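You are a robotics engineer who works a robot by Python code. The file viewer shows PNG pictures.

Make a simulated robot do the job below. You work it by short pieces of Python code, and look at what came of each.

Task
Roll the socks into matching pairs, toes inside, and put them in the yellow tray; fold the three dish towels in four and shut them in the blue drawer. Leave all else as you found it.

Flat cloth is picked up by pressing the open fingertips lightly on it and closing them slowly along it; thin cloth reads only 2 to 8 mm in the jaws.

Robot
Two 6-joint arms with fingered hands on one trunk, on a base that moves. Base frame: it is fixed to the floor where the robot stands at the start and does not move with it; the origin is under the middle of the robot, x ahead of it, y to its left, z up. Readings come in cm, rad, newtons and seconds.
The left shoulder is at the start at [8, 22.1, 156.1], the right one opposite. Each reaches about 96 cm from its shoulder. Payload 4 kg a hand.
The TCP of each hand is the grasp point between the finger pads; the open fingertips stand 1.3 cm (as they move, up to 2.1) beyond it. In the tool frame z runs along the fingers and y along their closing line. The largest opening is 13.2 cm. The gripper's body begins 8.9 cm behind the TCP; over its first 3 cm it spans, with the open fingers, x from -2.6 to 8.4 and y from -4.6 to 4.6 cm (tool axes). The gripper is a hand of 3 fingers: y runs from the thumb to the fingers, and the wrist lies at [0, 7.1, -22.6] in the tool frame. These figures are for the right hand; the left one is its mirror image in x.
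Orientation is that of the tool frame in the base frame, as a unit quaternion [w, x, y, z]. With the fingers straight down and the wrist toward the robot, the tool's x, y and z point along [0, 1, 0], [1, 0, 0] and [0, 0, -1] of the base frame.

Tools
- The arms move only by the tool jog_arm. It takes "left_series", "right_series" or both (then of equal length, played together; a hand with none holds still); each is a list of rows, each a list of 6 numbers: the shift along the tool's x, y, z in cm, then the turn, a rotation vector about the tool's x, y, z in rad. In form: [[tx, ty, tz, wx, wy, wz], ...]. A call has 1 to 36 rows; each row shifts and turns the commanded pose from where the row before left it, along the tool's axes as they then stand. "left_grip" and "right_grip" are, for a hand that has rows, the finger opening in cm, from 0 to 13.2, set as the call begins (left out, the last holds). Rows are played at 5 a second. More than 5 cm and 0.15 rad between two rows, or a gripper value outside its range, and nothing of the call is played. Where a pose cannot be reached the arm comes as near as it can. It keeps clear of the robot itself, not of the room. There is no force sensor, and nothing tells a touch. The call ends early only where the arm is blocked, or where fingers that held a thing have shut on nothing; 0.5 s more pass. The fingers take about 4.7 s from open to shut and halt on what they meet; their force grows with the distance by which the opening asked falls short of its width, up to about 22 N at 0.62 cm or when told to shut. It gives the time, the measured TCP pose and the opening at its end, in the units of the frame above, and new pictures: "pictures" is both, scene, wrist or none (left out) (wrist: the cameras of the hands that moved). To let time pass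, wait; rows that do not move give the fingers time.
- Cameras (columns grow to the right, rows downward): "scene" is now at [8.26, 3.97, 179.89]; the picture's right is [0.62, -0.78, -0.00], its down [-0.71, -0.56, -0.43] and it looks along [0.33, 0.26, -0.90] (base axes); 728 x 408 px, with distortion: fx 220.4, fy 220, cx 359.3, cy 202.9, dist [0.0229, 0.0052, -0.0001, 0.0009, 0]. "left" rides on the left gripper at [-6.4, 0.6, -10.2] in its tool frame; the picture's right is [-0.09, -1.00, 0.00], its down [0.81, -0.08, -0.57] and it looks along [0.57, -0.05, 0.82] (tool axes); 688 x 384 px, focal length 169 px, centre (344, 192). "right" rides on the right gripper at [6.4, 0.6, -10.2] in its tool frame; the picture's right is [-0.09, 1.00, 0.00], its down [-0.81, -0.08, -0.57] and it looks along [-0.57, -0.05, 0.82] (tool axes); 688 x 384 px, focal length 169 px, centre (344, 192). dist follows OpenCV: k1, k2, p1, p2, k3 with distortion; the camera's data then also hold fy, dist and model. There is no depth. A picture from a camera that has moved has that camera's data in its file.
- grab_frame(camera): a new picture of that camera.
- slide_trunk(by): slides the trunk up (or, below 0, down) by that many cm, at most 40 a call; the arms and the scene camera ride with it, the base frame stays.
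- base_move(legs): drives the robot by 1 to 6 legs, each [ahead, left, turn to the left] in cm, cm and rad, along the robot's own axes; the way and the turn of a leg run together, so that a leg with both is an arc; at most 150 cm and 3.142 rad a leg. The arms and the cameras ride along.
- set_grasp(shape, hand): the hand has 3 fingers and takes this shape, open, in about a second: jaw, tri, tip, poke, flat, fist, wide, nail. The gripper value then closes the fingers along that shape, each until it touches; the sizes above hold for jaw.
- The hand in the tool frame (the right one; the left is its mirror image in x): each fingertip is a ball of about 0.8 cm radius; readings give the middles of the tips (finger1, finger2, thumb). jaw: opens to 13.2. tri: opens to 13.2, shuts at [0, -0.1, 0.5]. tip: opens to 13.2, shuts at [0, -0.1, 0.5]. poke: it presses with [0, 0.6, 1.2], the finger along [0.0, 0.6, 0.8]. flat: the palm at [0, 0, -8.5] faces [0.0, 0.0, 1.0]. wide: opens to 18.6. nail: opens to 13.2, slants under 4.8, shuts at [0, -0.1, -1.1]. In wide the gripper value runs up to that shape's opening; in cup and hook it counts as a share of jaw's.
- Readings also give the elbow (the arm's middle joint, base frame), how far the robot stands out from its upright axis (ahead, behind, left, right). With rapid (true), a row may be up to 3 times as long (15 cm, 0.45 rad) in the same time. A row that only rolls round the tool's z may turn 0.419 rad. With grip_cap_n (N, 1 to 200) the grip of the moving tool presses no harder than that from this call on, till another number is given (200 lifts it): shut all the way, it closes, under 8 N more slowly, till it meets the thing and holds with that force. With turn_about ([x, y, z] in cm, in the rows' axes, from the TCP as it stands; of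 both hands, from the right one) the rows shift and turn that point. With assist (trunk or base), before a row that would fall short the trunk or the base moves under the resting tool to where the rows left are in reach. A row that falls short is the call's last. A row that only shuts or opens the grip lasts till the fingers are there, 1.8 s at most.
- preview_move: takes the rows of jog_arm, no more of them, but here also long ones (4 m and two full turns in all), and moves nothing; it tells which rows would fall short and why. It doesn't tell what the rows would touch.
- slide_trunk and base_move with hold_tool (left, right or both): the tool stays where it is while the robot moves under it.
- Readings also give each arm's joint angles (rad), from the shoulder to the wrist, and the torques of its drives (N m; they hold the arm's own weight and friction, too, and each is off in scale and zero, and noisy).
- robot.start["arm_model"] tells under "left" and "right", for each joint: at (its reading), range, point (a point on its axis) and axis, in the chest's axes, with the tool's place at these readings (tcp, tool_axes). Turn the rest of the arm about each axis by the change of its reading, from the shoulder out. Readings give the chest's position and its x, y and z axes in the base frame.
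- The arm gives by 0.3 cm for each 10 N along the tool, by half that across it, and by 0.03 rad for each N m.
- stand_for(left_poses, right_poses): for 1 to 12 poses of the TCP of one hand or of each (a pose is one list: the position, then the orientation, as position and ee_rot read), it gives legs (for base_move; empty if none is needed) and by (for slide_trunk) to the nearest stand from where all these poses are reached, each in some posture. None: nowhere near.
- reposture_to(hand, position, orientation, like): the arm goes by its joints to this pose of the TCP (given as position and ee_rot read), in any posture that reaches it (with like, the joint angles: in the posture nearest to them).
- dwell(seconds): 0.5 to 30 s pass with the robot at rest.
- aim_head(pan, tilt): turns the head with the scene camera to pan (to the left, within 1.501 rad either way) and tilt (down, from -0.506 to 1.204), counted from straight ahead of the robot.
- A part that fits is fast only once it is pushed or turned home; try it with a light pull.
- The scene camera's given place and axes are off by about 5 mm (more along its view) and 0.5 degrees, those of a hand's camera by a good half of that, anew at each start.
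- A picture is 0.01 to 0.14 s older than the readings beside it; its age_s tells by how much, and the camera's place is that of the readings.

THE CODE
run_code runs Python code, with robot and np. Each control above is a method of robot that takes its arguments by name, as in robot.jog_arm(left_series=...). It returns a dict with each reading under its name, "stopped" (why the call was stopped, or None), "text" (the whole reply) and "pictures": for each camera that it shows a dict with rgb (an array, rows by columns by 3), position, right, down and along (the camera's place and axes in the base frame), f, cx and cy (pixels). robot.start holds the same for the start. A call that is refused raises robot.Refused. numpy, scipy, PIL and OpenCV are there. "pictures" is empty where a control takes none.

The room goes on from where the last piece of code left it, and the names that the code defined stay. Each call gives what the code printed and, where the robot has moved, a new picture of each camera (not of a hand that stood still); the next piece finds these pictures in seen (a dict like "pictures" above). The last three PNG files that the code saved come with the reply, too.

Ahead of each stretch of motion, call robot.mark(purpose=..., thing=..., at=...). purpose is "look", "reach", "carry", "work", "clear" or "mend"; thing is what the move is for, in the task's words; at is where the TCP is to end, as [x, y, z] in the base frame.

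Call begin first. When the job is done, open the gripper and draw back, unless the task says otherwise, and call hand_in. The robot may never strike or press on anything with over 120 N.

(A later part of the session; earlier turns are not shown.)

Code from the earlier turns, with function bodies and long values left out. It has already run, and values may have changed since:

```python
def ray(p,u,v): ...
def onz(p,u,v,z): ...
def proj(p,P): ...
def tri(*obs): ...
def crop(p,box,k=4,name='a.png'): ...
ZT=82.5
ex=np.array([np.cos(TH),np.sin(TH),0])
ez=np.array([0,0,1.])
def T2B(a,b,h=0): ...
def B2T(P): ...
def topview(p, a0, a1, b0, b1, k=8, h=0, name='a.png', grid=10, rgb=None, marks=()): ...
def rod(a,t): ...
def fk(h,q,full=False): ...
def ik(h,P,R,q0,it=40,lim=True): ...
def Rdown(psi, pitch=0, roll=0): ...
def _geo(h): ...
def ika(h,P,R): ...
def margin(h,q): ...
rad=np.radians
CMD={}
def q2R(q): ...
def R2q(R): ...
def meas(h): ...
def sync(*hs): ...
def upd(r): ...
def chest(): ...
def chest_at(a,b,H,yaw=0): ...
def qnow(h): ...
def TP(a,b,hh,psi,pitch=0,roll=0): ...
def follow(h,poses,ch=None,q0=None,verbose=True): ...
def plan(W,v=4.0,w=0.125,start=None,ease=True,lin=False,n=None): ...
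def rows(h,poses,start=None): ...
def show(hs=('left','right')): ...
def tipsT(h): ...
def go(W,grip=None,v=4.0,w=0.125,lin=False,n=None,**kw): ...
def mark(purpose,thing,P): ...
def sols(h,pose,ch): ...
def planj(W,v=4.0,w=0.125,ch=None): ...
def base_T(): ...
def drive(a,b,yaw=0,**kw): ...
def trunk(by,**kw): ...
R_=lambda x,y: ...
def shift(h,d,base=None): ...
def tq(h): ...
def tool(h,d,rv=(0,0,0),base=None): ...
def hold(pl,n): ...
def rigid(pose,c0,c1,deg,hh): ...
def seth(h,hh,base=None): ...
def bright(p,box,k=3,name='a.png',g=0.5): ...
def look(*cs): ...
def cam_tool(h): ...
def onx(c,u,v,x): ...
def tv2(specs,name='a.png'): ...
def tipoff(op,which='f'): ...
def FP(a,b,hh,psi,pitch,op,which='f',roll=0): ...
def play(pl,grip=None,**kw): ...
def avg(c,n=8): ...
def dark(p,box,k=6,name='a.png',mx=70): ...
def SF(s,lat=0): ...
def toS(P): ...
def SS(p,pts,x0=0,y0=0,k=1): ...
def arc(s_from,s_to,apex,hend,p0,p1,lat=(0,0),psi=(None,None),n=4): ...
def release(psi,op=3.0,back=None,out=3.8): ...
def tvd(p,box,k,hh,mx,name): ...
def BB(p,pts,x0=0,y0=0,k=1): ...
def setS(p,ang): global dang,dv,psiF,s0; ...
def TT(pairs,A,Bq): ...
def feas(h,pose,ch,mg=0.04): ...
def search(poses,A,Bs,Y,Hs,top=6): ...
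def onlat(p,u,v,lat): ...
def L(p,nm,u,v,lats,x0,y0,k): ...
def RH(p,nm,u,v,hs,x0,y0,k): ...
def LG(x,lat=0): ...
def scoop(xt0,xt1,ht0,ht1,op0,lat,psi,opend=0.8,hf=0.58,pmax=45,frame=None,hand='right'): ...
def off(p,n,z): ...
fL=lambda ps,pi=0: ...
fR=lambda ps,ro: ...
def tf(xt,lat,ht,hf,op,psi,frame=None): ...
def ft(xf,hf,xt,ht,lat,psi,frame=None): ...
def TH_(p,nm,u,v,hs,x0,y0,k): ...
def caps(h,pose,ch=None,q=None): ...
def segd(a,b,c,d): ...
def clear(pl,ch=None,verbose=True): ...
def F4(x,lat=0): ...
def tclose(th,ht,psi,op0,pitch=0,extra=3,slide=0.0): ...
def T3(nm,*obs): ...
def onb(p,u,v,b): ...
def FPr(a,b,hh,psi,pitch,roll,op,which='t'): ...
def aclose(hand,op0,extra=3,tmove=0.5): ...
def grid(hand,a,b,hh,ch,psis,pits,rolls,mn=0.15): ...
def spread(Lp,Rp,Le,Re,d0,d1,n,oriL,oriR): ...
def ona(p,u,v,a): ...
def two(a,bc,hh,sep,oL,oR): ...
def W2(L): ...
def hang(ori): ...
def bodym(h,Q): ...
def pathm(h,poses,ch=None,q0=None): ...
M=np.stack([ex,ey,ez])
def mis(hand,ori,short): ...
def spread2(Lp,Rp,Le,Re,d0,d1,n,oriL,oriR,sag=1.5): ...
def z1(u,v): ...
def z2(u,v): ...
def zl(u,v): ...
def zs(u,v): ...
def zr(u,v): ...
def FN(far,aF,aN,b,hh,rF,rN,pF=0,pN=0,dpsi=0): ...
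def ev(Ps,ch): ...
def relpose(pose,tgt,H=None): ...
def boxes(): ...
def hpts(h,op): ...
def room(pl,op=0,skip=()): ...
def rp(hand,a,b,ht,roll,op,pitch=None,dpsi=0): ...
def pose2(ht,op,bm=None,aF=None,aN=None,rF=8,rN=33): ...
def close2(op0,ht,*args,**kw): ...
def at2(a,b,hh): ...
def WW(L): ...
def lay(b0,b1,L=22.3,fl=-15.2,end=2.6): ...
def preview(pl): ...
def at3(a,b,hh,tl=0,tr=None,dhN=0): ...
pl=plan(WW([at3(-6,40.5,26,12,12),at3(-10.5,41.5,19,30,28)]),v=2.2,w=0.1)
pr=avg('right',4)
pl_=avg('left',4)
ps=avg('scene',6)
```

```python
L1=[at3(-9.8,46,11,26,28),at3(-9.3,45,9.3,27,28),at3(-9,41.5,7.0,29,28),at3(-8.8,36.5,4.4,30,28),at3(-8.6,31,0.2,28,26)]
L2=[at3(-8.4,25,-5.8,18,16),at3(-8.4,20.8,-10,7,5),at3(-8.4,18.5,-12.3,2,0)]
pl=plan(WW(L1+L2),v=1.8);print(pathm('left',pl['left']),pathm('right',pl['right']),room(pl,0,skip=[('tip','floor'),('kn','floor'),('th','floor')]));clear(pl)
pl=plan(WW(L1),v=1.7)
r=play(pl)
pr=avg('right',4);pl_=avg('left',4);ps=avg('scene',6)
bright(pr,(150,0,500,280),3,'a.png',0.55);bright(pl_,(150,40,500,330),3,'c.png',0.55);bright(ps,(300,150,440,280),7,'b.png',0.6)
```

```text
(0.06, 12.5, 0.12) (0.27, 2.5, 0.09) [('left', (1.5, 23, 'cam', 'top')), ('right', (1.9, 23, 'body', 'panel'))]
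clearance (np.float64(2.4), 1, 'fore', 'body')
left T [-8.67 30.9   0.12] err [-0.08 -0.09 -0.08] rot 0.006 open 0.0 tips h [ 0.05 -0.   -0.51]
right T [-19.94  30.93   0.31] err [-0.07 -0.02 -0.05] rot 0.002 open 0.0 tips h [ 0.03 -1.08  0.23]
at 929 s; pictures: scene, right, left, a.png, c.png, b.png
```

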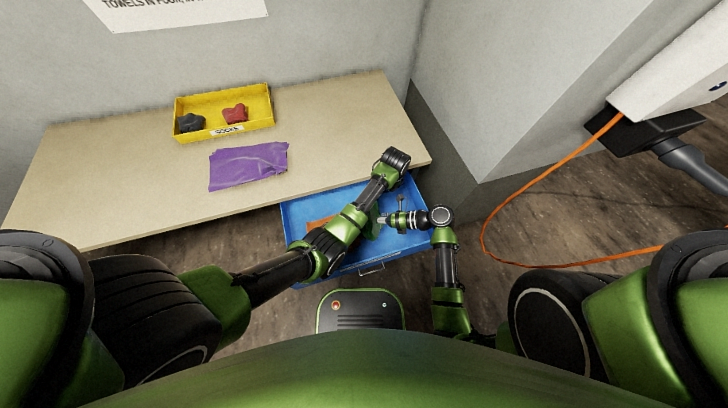

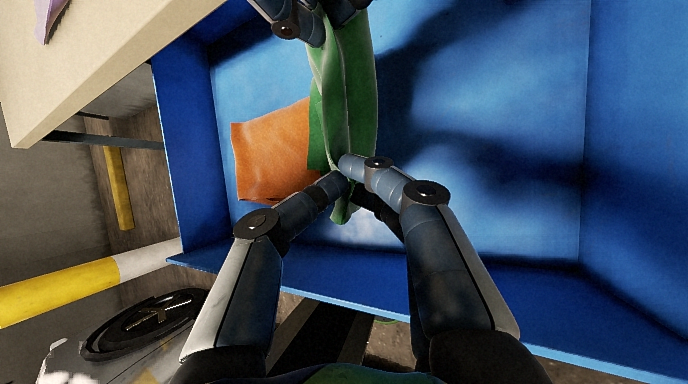

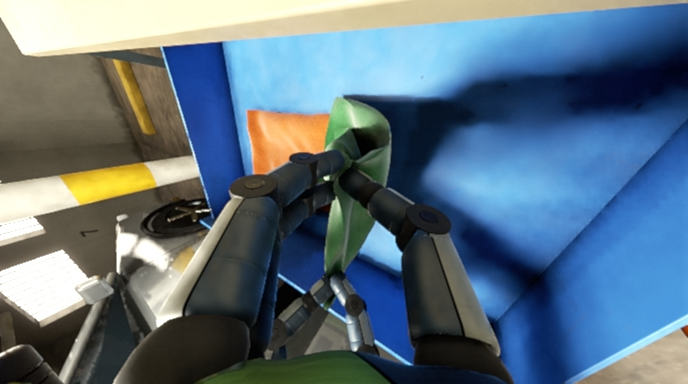

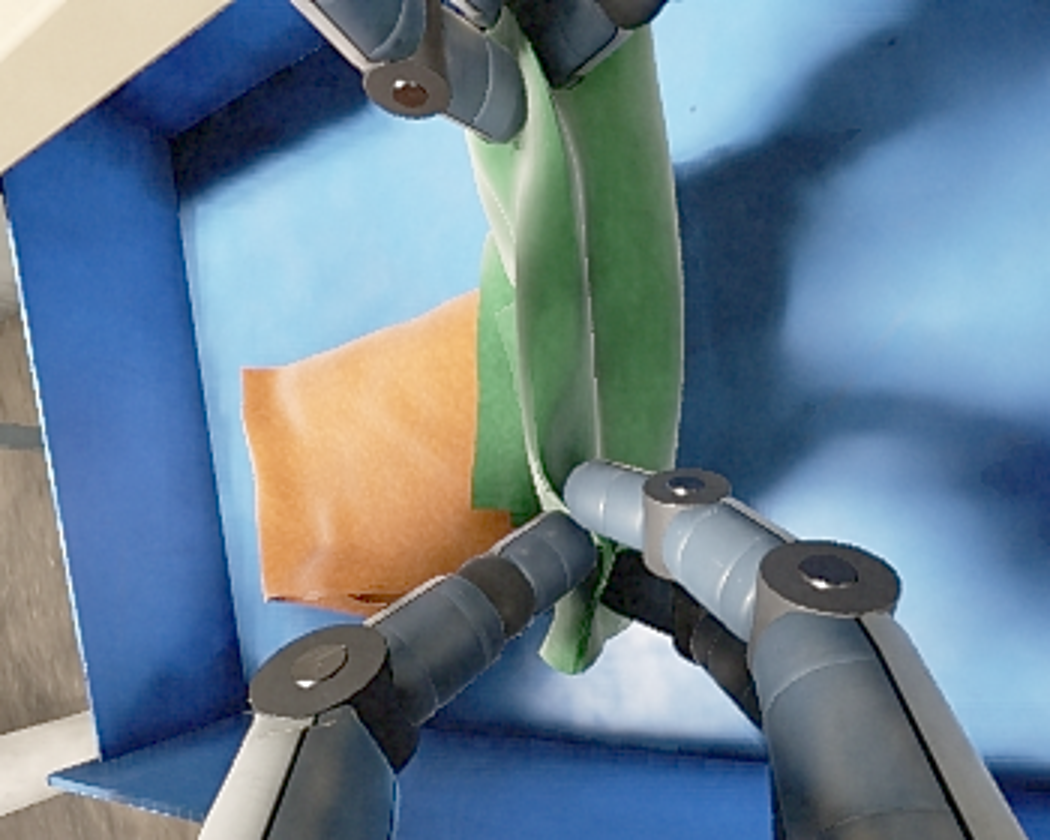

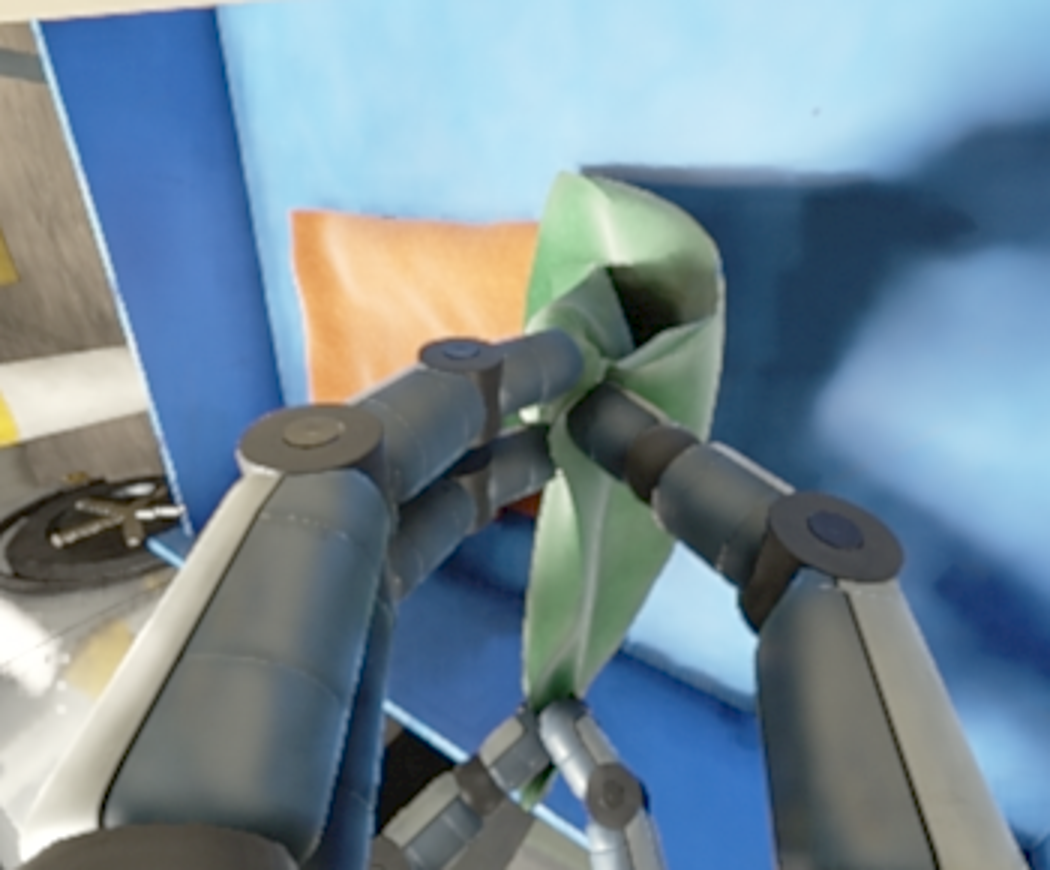

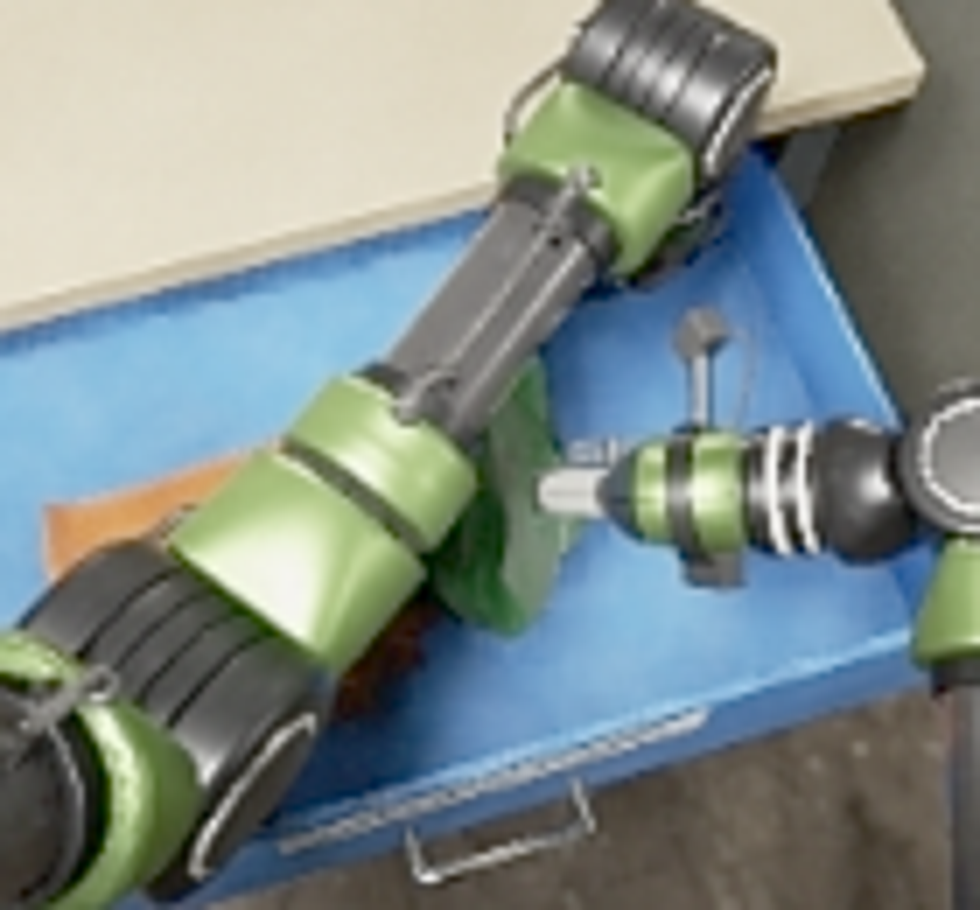

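```python
pl=plan(WW(L2),v=1.7,w=0.1)
r=play(pl)
pr=avg('right',4);pl_=avg('left',4);ps=avg('scene',6)
bright(pr,(40,0,440,280),3,'a.png',0.55);tv2([(pr,(-30,2,10,50),20,-14.3,0.55),(pl_,(-30,2,10,50),20,-14.3,0.55)],'c.png')
```

```text
left T [ -8.48  18.45 -12.37] err [-0.08 -0.04 -0.07] rot 0.009 open 0.0 tips h [-12.72 -12.93 -12.86]
right T [-19.75  18.48 -12.23] err [-0.07  0.04 -0.09] rot 0.003 open 0.0 tips h [-12.17 -13.13 -12.5 ]
at 932 s; pictures: scene, right, left, a.png, c.png
```

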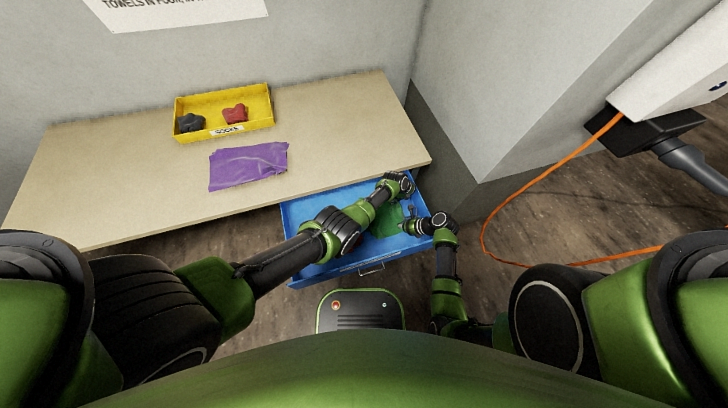

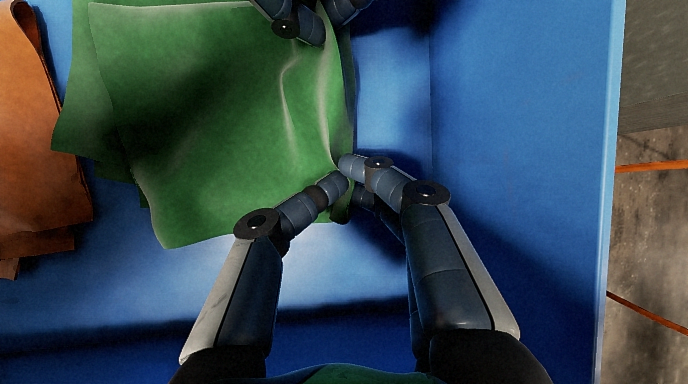

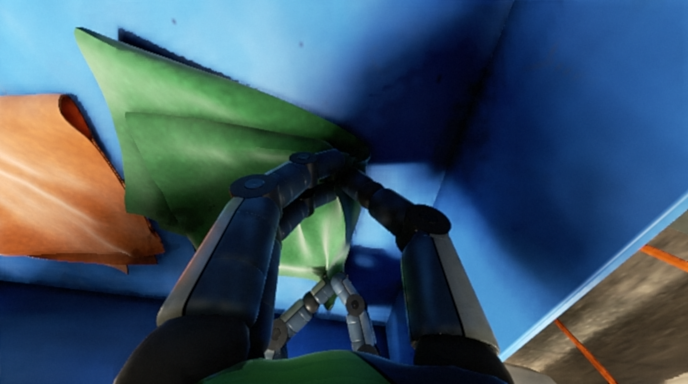

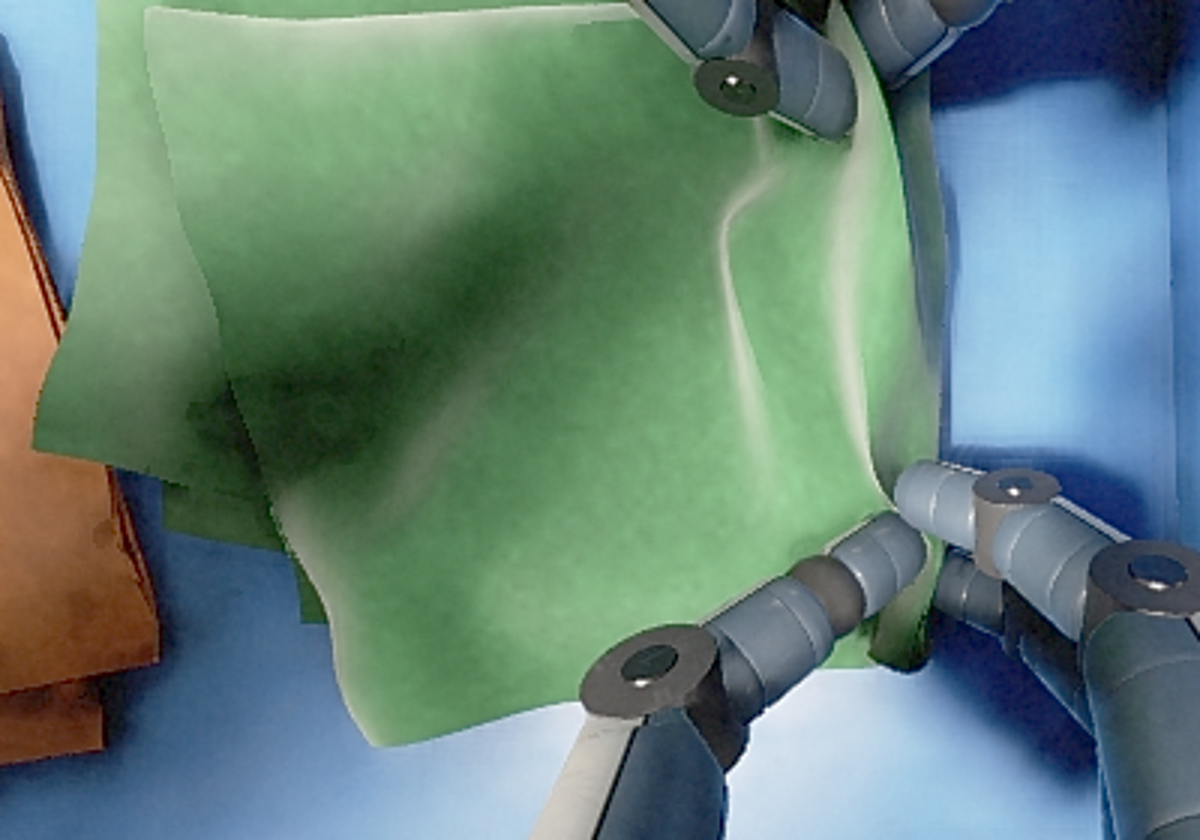

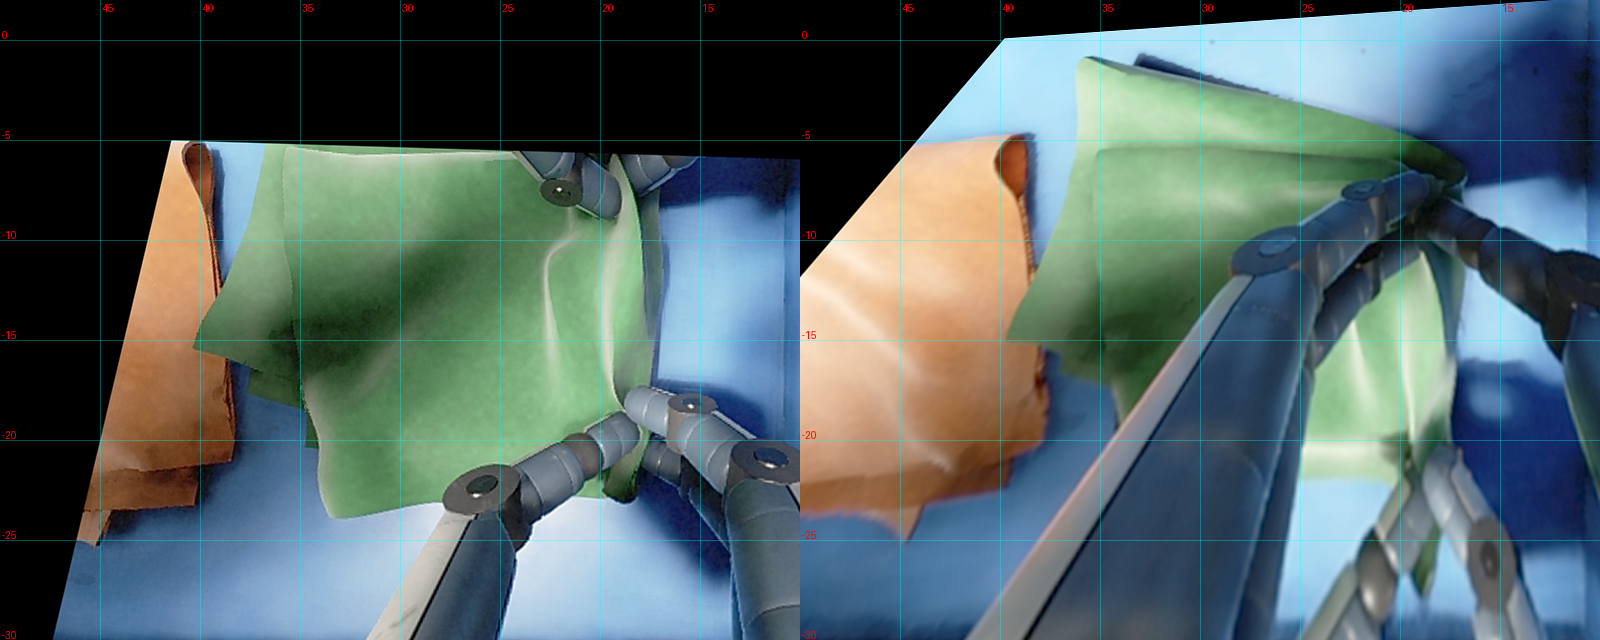

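```python
def at4(a,b,hh,yaw=0,tl=0,tr=None):
    "as at3, the pair turned by yaw degrees about the vertical through their middle"
    P=at3(a,b,hh,tl,tr);c=(P['left'][0]+P['right'][0])/2;Q=rod(ez,rad(yaw))
    return {h:(c+Q@(P[h][0]-c),Q@P[h][1]) for h in P}
SK=[('tip','floor'),('kn','floor'),('th','floor')]
U=[at4(-8.6,21,-7,0,5),at4(-9,21,2,-5,3),at4(-9.3,19,10,-12,0)]
Ld=[at4(-9.3,19.5,7,-13),at4(-9.1,23,4,-14),at4(-8.8,28,0,-14),at4(-8.6,34,-6,-14),at4(-8.5,39.5,-11.6,-14)]
pl=plan(WW(U+Ld),v=2.2);print(pathm('left',pl['left']),pathm('right',pl['right']),room(pl,0,skip=SK));clear(pl);print(preview(pl))
```

```text
(0.62, 9.7, 0.17) (0.24, 2.4, 0.08) [('left', (1.5, 0, 'cam', 'top')), ('right', (2.4, 0, 'body', 'panel'))]
clearance (np.float64(2.9), 1, 'body', 'cam')
True
at 932 s; pictures: scene
```

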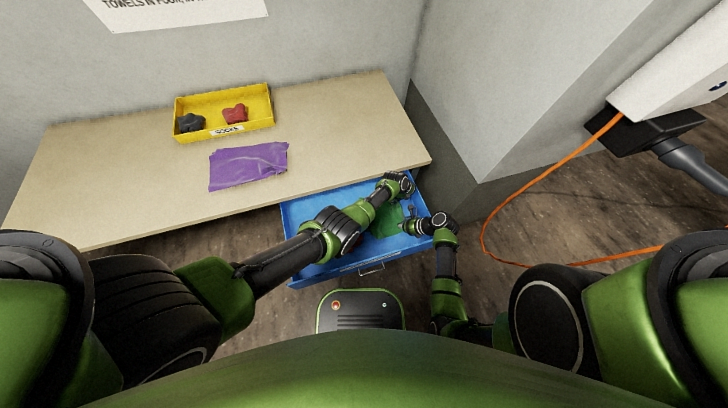

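```python
mark('mend','green dish towel',Ld[-1]['left'])
U=[at4(-8.6,21,-7,0,5),at4(-9,21,2,-5,3),at4(-9.3,18.5,11,-12,0)]
r=play(plan(WW(U),v=2.4),quiet=True)
r=play(plan(WW(Ld),v=1.8))
pr=avg('right',4);pl_=avg('left',4);ps=avg('scene',6)
bright(pr,(260,0,660,280),3,'a.png',0.55);tv2([(pr,(-32,2,8,50),19,-14.3,0.55),(pl_,(-32,2,8,50),19,-14.3,0.55)],'c.png')
```

```text
left T [ -8.66  38.12 -11.63] err [ 0.01 -0.01 -0.03] rot 0.003 open 0.0 tips h [-12.02 -12.23 -12.11]
right T [-19.64  40.77 -11.44] err [-0.04 -0.05  0.  ] rot 0.001 open 0.0 tips h [-11.46 -12.34 -11.71]
at 940 s; pictures: scene, right, left, a.png, c.png
```

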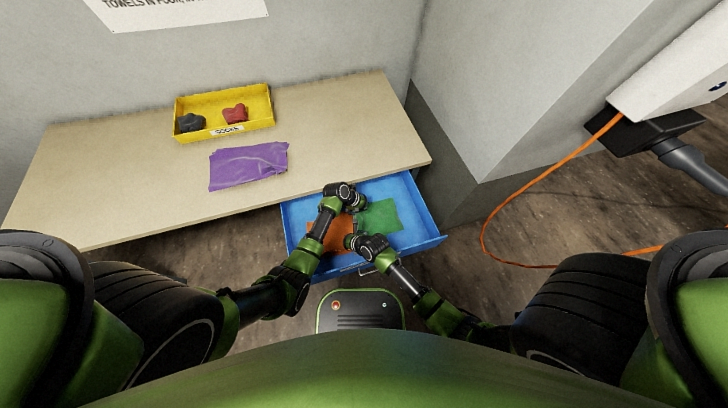

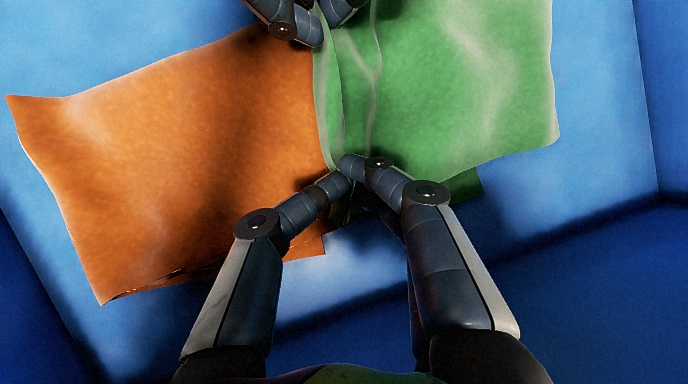

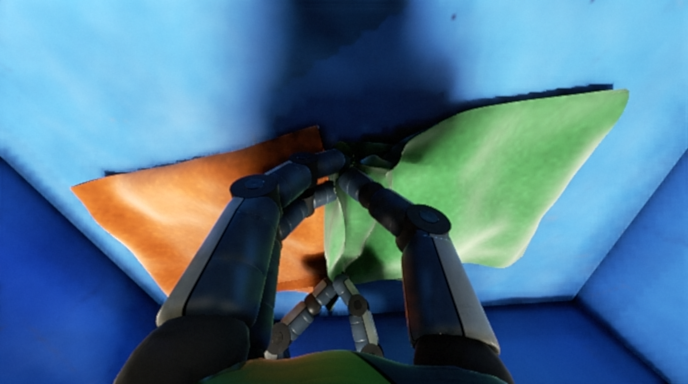

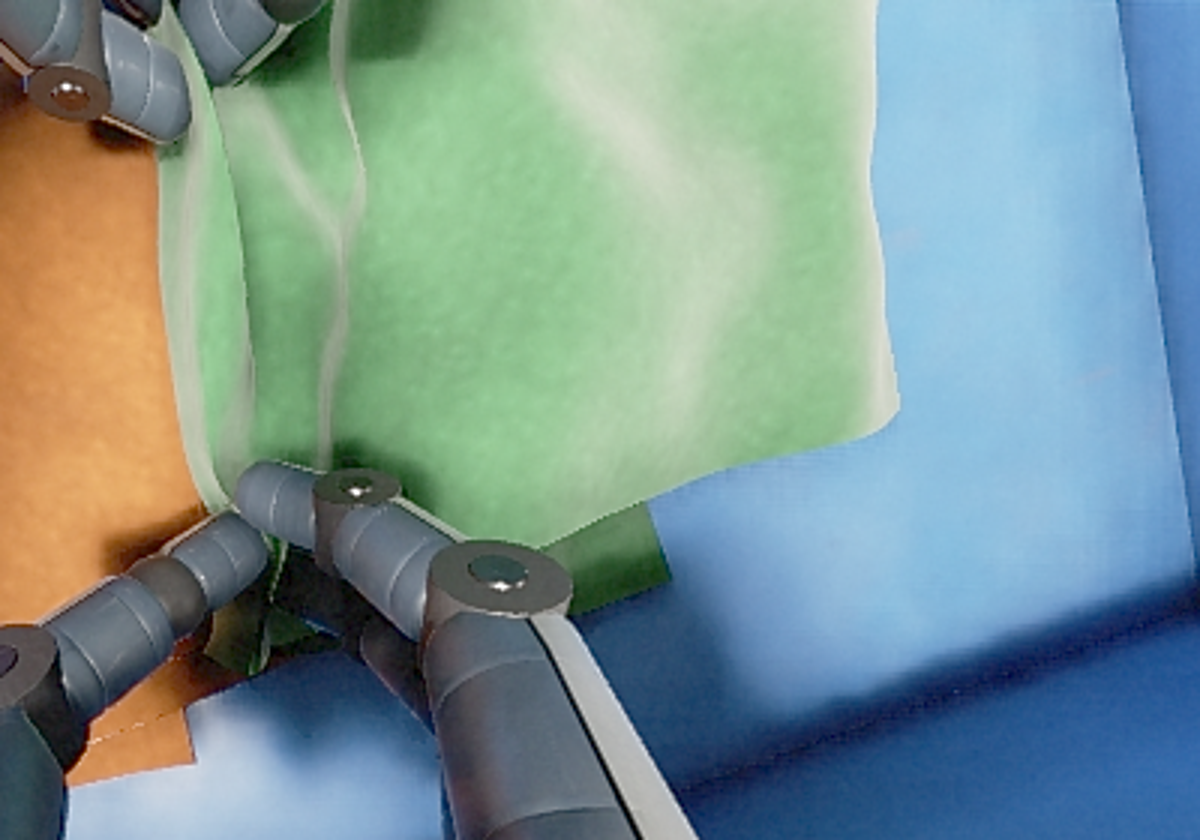

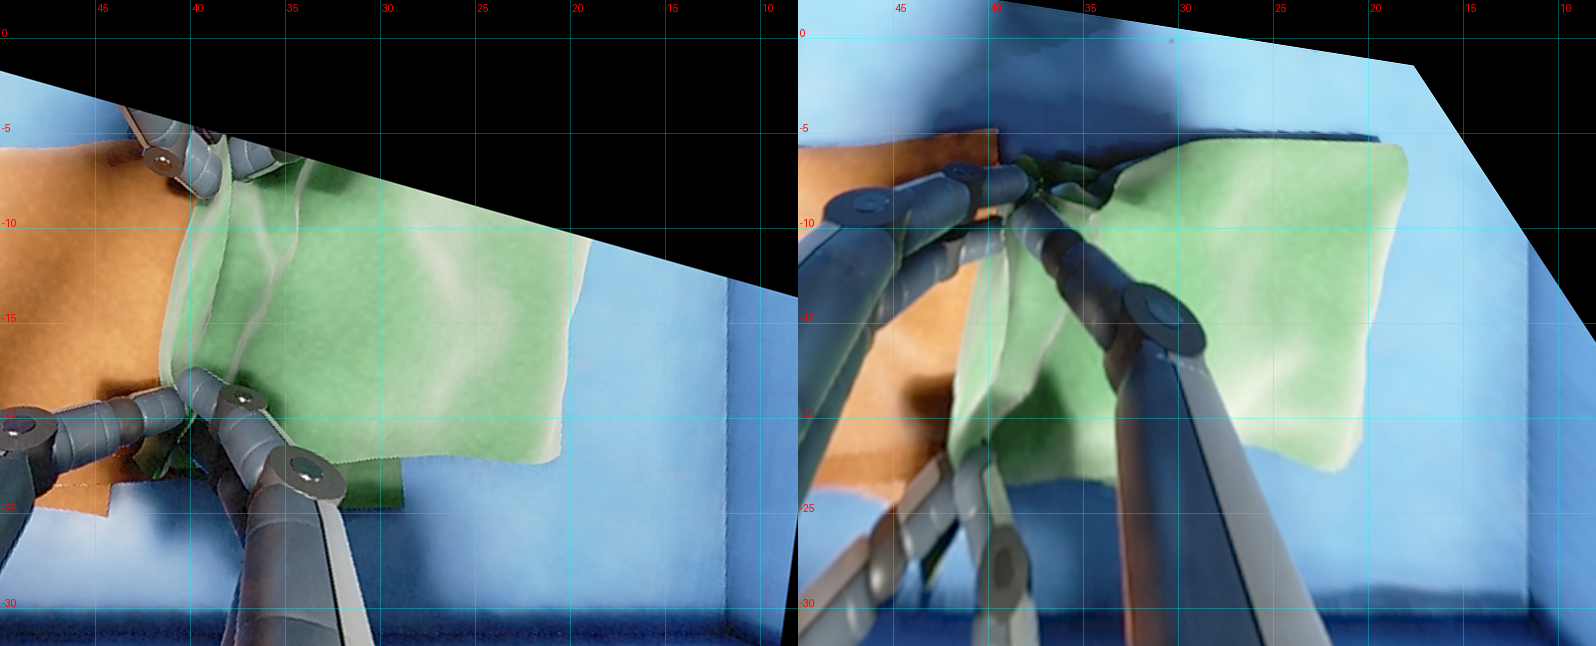

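```python
FL=-14.85   # the drawer floor is this much below the table's top
def poseD(ht,op,bF,bN,aF,aN,rF=8,rN=30,dpsi=0):
    return {'left':rp('left',aF,bF,ht+FL,rF,op,dpsi=dpsi),'right':rp('right',aN,bN,ht+FL,rN,op,dpsi=dpsi)}
L=[at4(-8.5,39.3,-11.4,-14),at4(-8.6,38.5,-9.5,-13),at4(-8.8,33,-6,-10),poseD(7.5,2.6,23,24.5,-8.6,-19.6,dpsi=-6)]
pl=plan(WW(L),v=[0.1,0.8,2,2.4]);print(pathm('left',pl['left']),pathm('right',pl['right']),room(pl,2.6,skip=SK));clear(pl)
mark('mend','green dish towel',poseD(0.7,2.6,22,23.5,-8.6,-19.6)['left'])
r=play(pl,grip={'left':2.6,'right':2.6})
pr=avg('right',5);pl_=avg('left',5);ps=avg('scene',6)
bright(pr,(130,0,530,280),3,'a.png',0.55);bright(pl_,(130,40,530,320),3,'b.png',0.55);tv2([(pr,(-32,2,8,50),19,-14.3,0.55),(pl_,(-32,2,8,50),19,-14.3,0.55)],'c.png')
```

```text
(0.79, 9.8, 0.09) (0.62, 3.5, 0.1) [('left', (1.8, 0, 'cam', 'top')), ('right', (2.7, 0, 'body', 'panel'))]
clearance (np.float64(2.9), 0, 'body', 'cam')
left T [-8.65 23.03 -6.84] err [ 0.01 -0.01 -0.05] rot 0.008 open 2.65 tips h [-7.08 -7.51 -7.31]
right T [-20.01  24.47  -6.74] err [-0.18 -0.02 -0.1 ] rot 0.007 open 2.73 tips h [-6.38 -7.51 -7.27]
at 944 s; pictures: scene, right, left, a.png, b.png, c.png
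```

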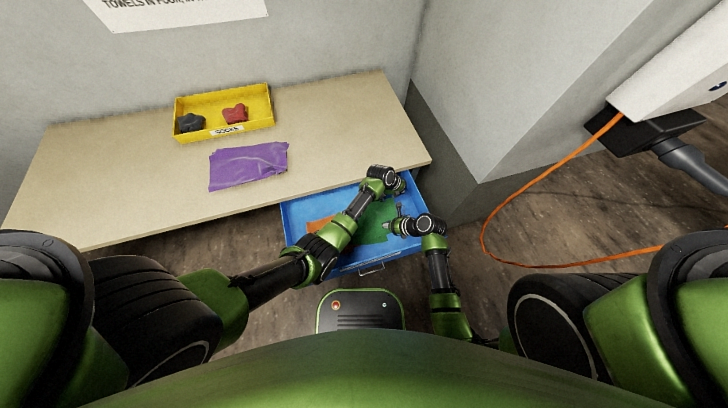

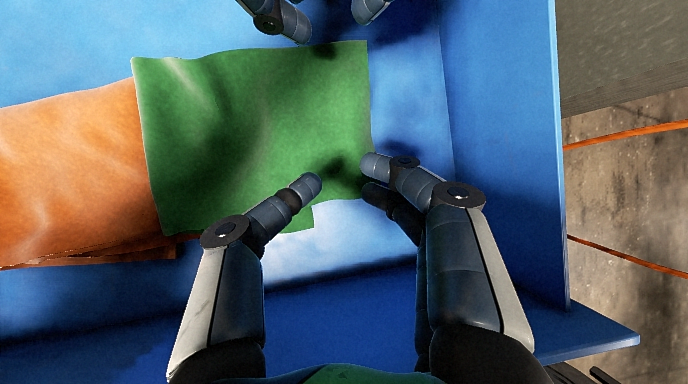

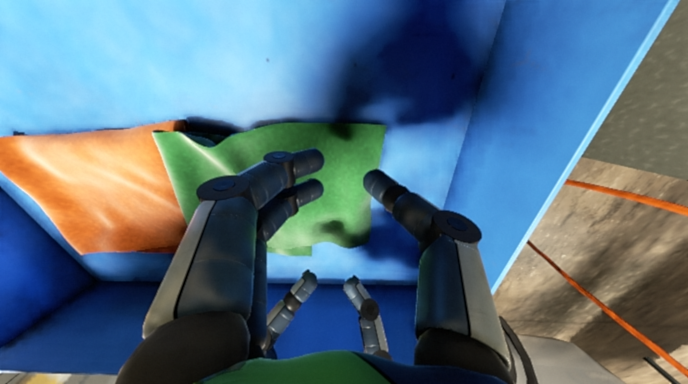

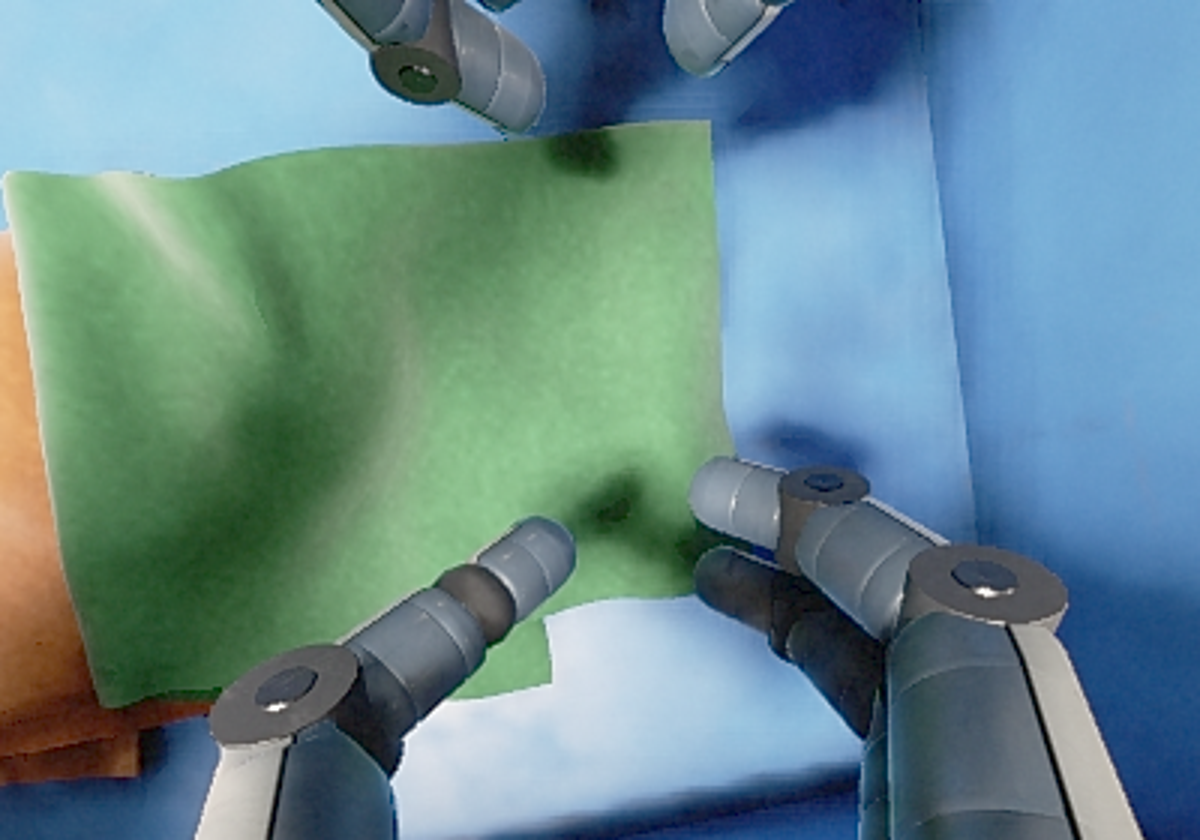

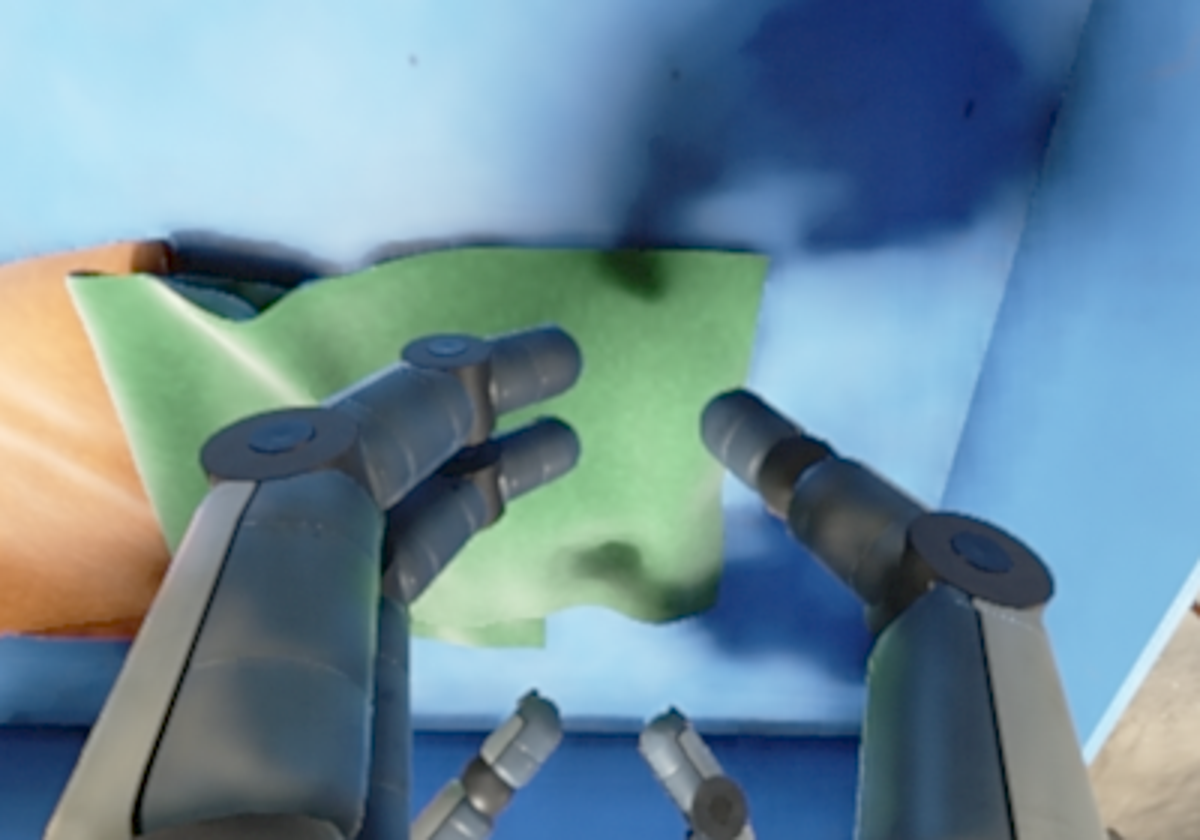

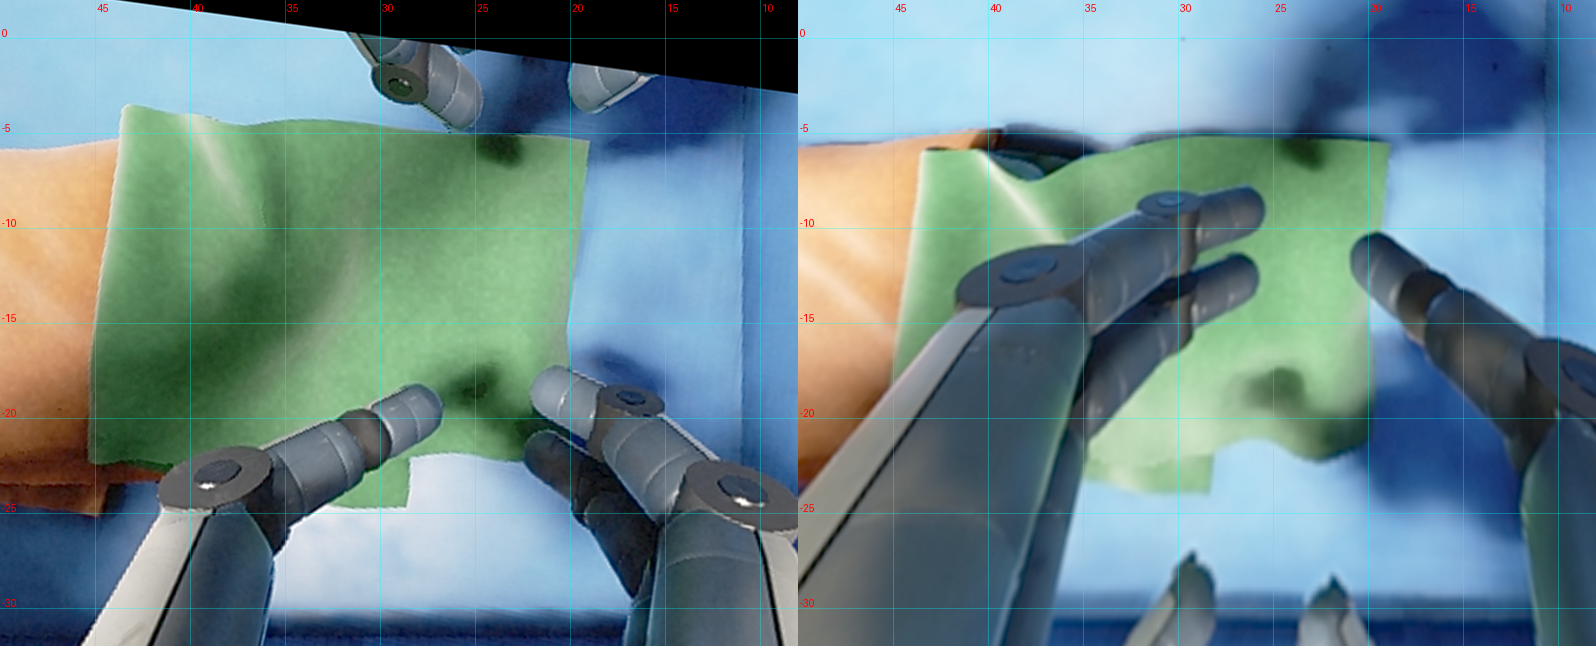

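```python
G=(22.7,23.6,-8.1,-18.9)
pl=plan(WW([poseD(3.2,2.6,*G,dpsi=-4),poseD(0.6,2.6,*G,dpsi=-4)]),v=[1.8,0.7]);print(room(pl,2.6,skip=SK));clear(pl)
r=play(pl);print(tipsT('left')[:,2]-FL,tipsT('right')[:,2]-FL)
pr=avg('right',3);pl_=avg('left',3)
bright(pr,(130,0,530,280),3,'a.png',0.55);bright(pl_,(130,40,530,320),3,'b.png',0.55)
```

```text
[('left', (1.2, 3, 'cam', 'top')), ('right', (1.9, 6, 'body', 'panel'))]
clearance (np.float64(2.7), 7, 'body', 'cam')
left T [ -8.12  22.69 -13.75] err [ 0.04 -0.06 -0.06] rot 0.004 open 2.65 tips h [-14.01 -14.44 -14.2 ]
right T [-19.33  23.59 -13.61] err [-0.19  0.01 -0.07] rot 0.004 open 2.76 tips h [-13.25 -14.39 -14.11]
[0.84 0.41 0.65] [1.6  0.46 0.74]
at 946 s; pictures: scene, right, left, a.png, b.png
```

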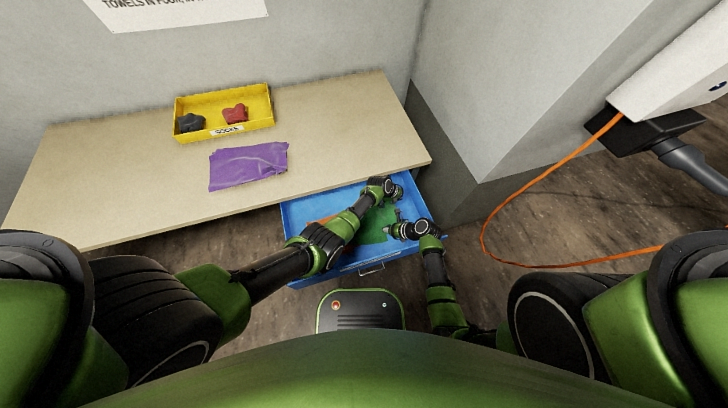

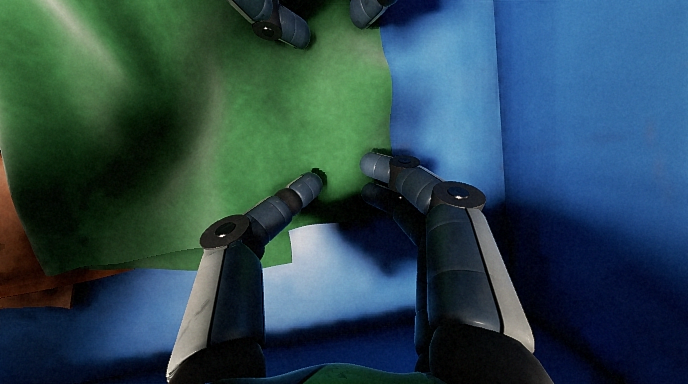

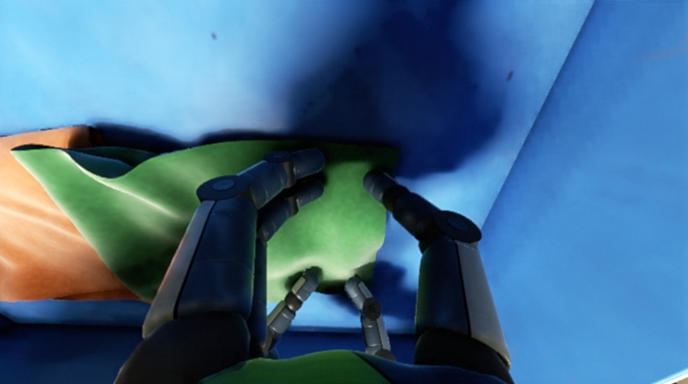

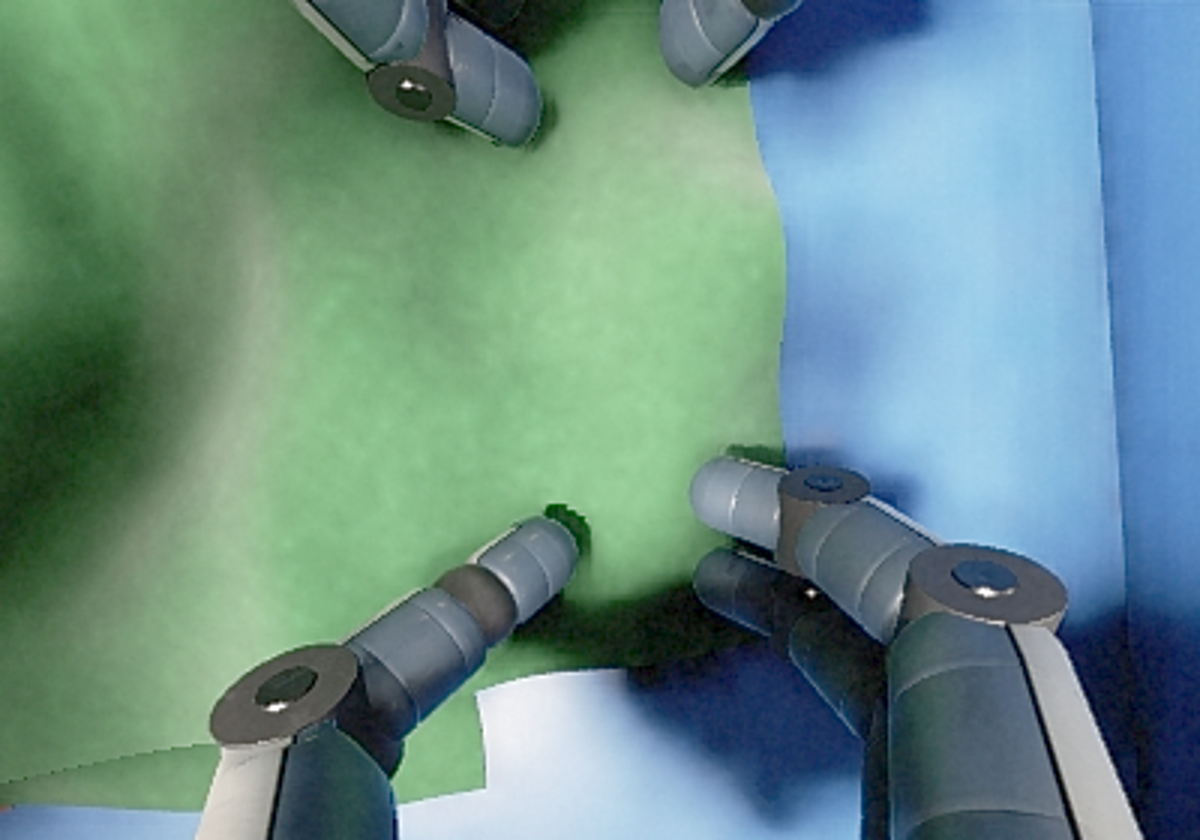

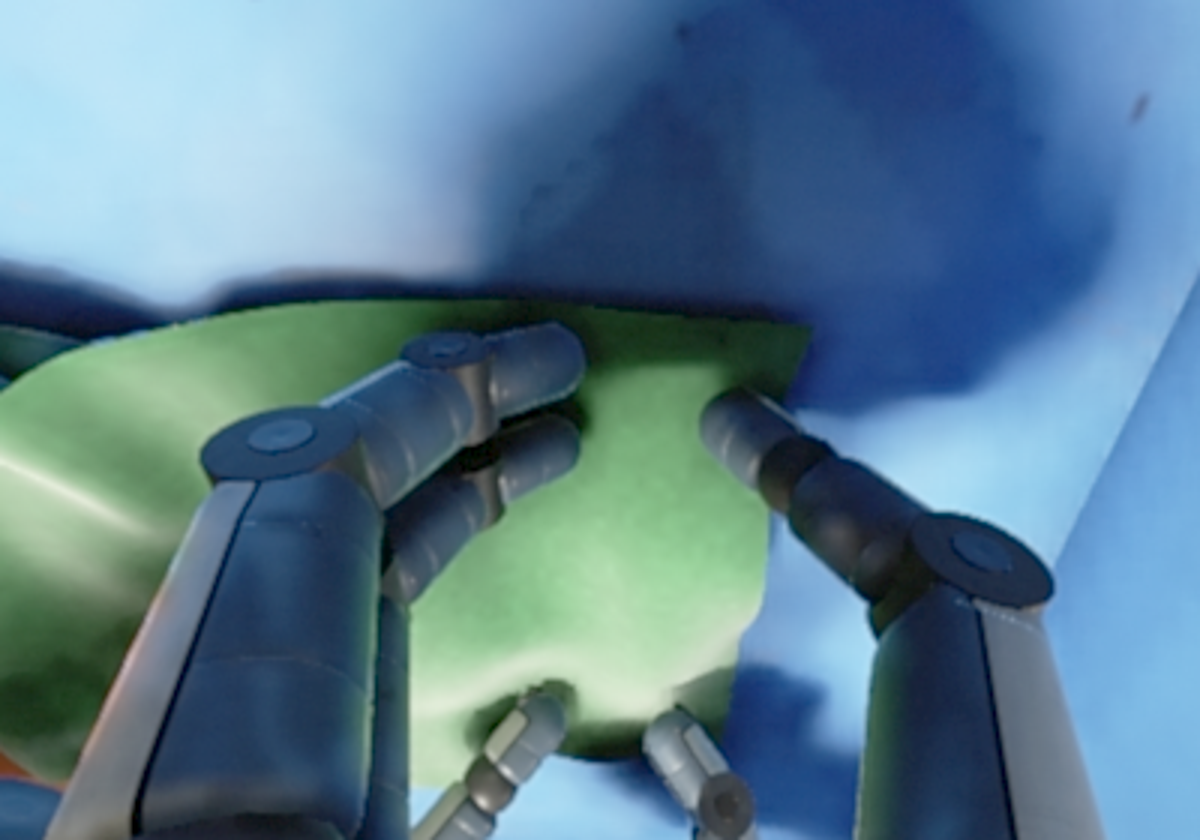

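```python
for ht in (0.1,-0.3,-0.7,-1.1):
    r=play(WW([poseD(ht,2.6,*G,dpsi=-4)]),quiet=True)
    e=[(meas(h)[0]-CMD[h][0])[2] for h in ('left','right')];print(ht,np.round(e,2),tipsT('left')[:,2]-FL,tipsT('right')[:,2]-FL)
    if min(e)>0.1: break
pr=avg('right',3);pl_=avg('left',3)
bright(pr,(130,0,530,280),3,'a.png',0.55)
```

```text
0.1 [0.32 0.4 ] [0.72 0.36 0.56] [1.58 0.43 0.71]
at 947 s; pictures: scene, a.png
```

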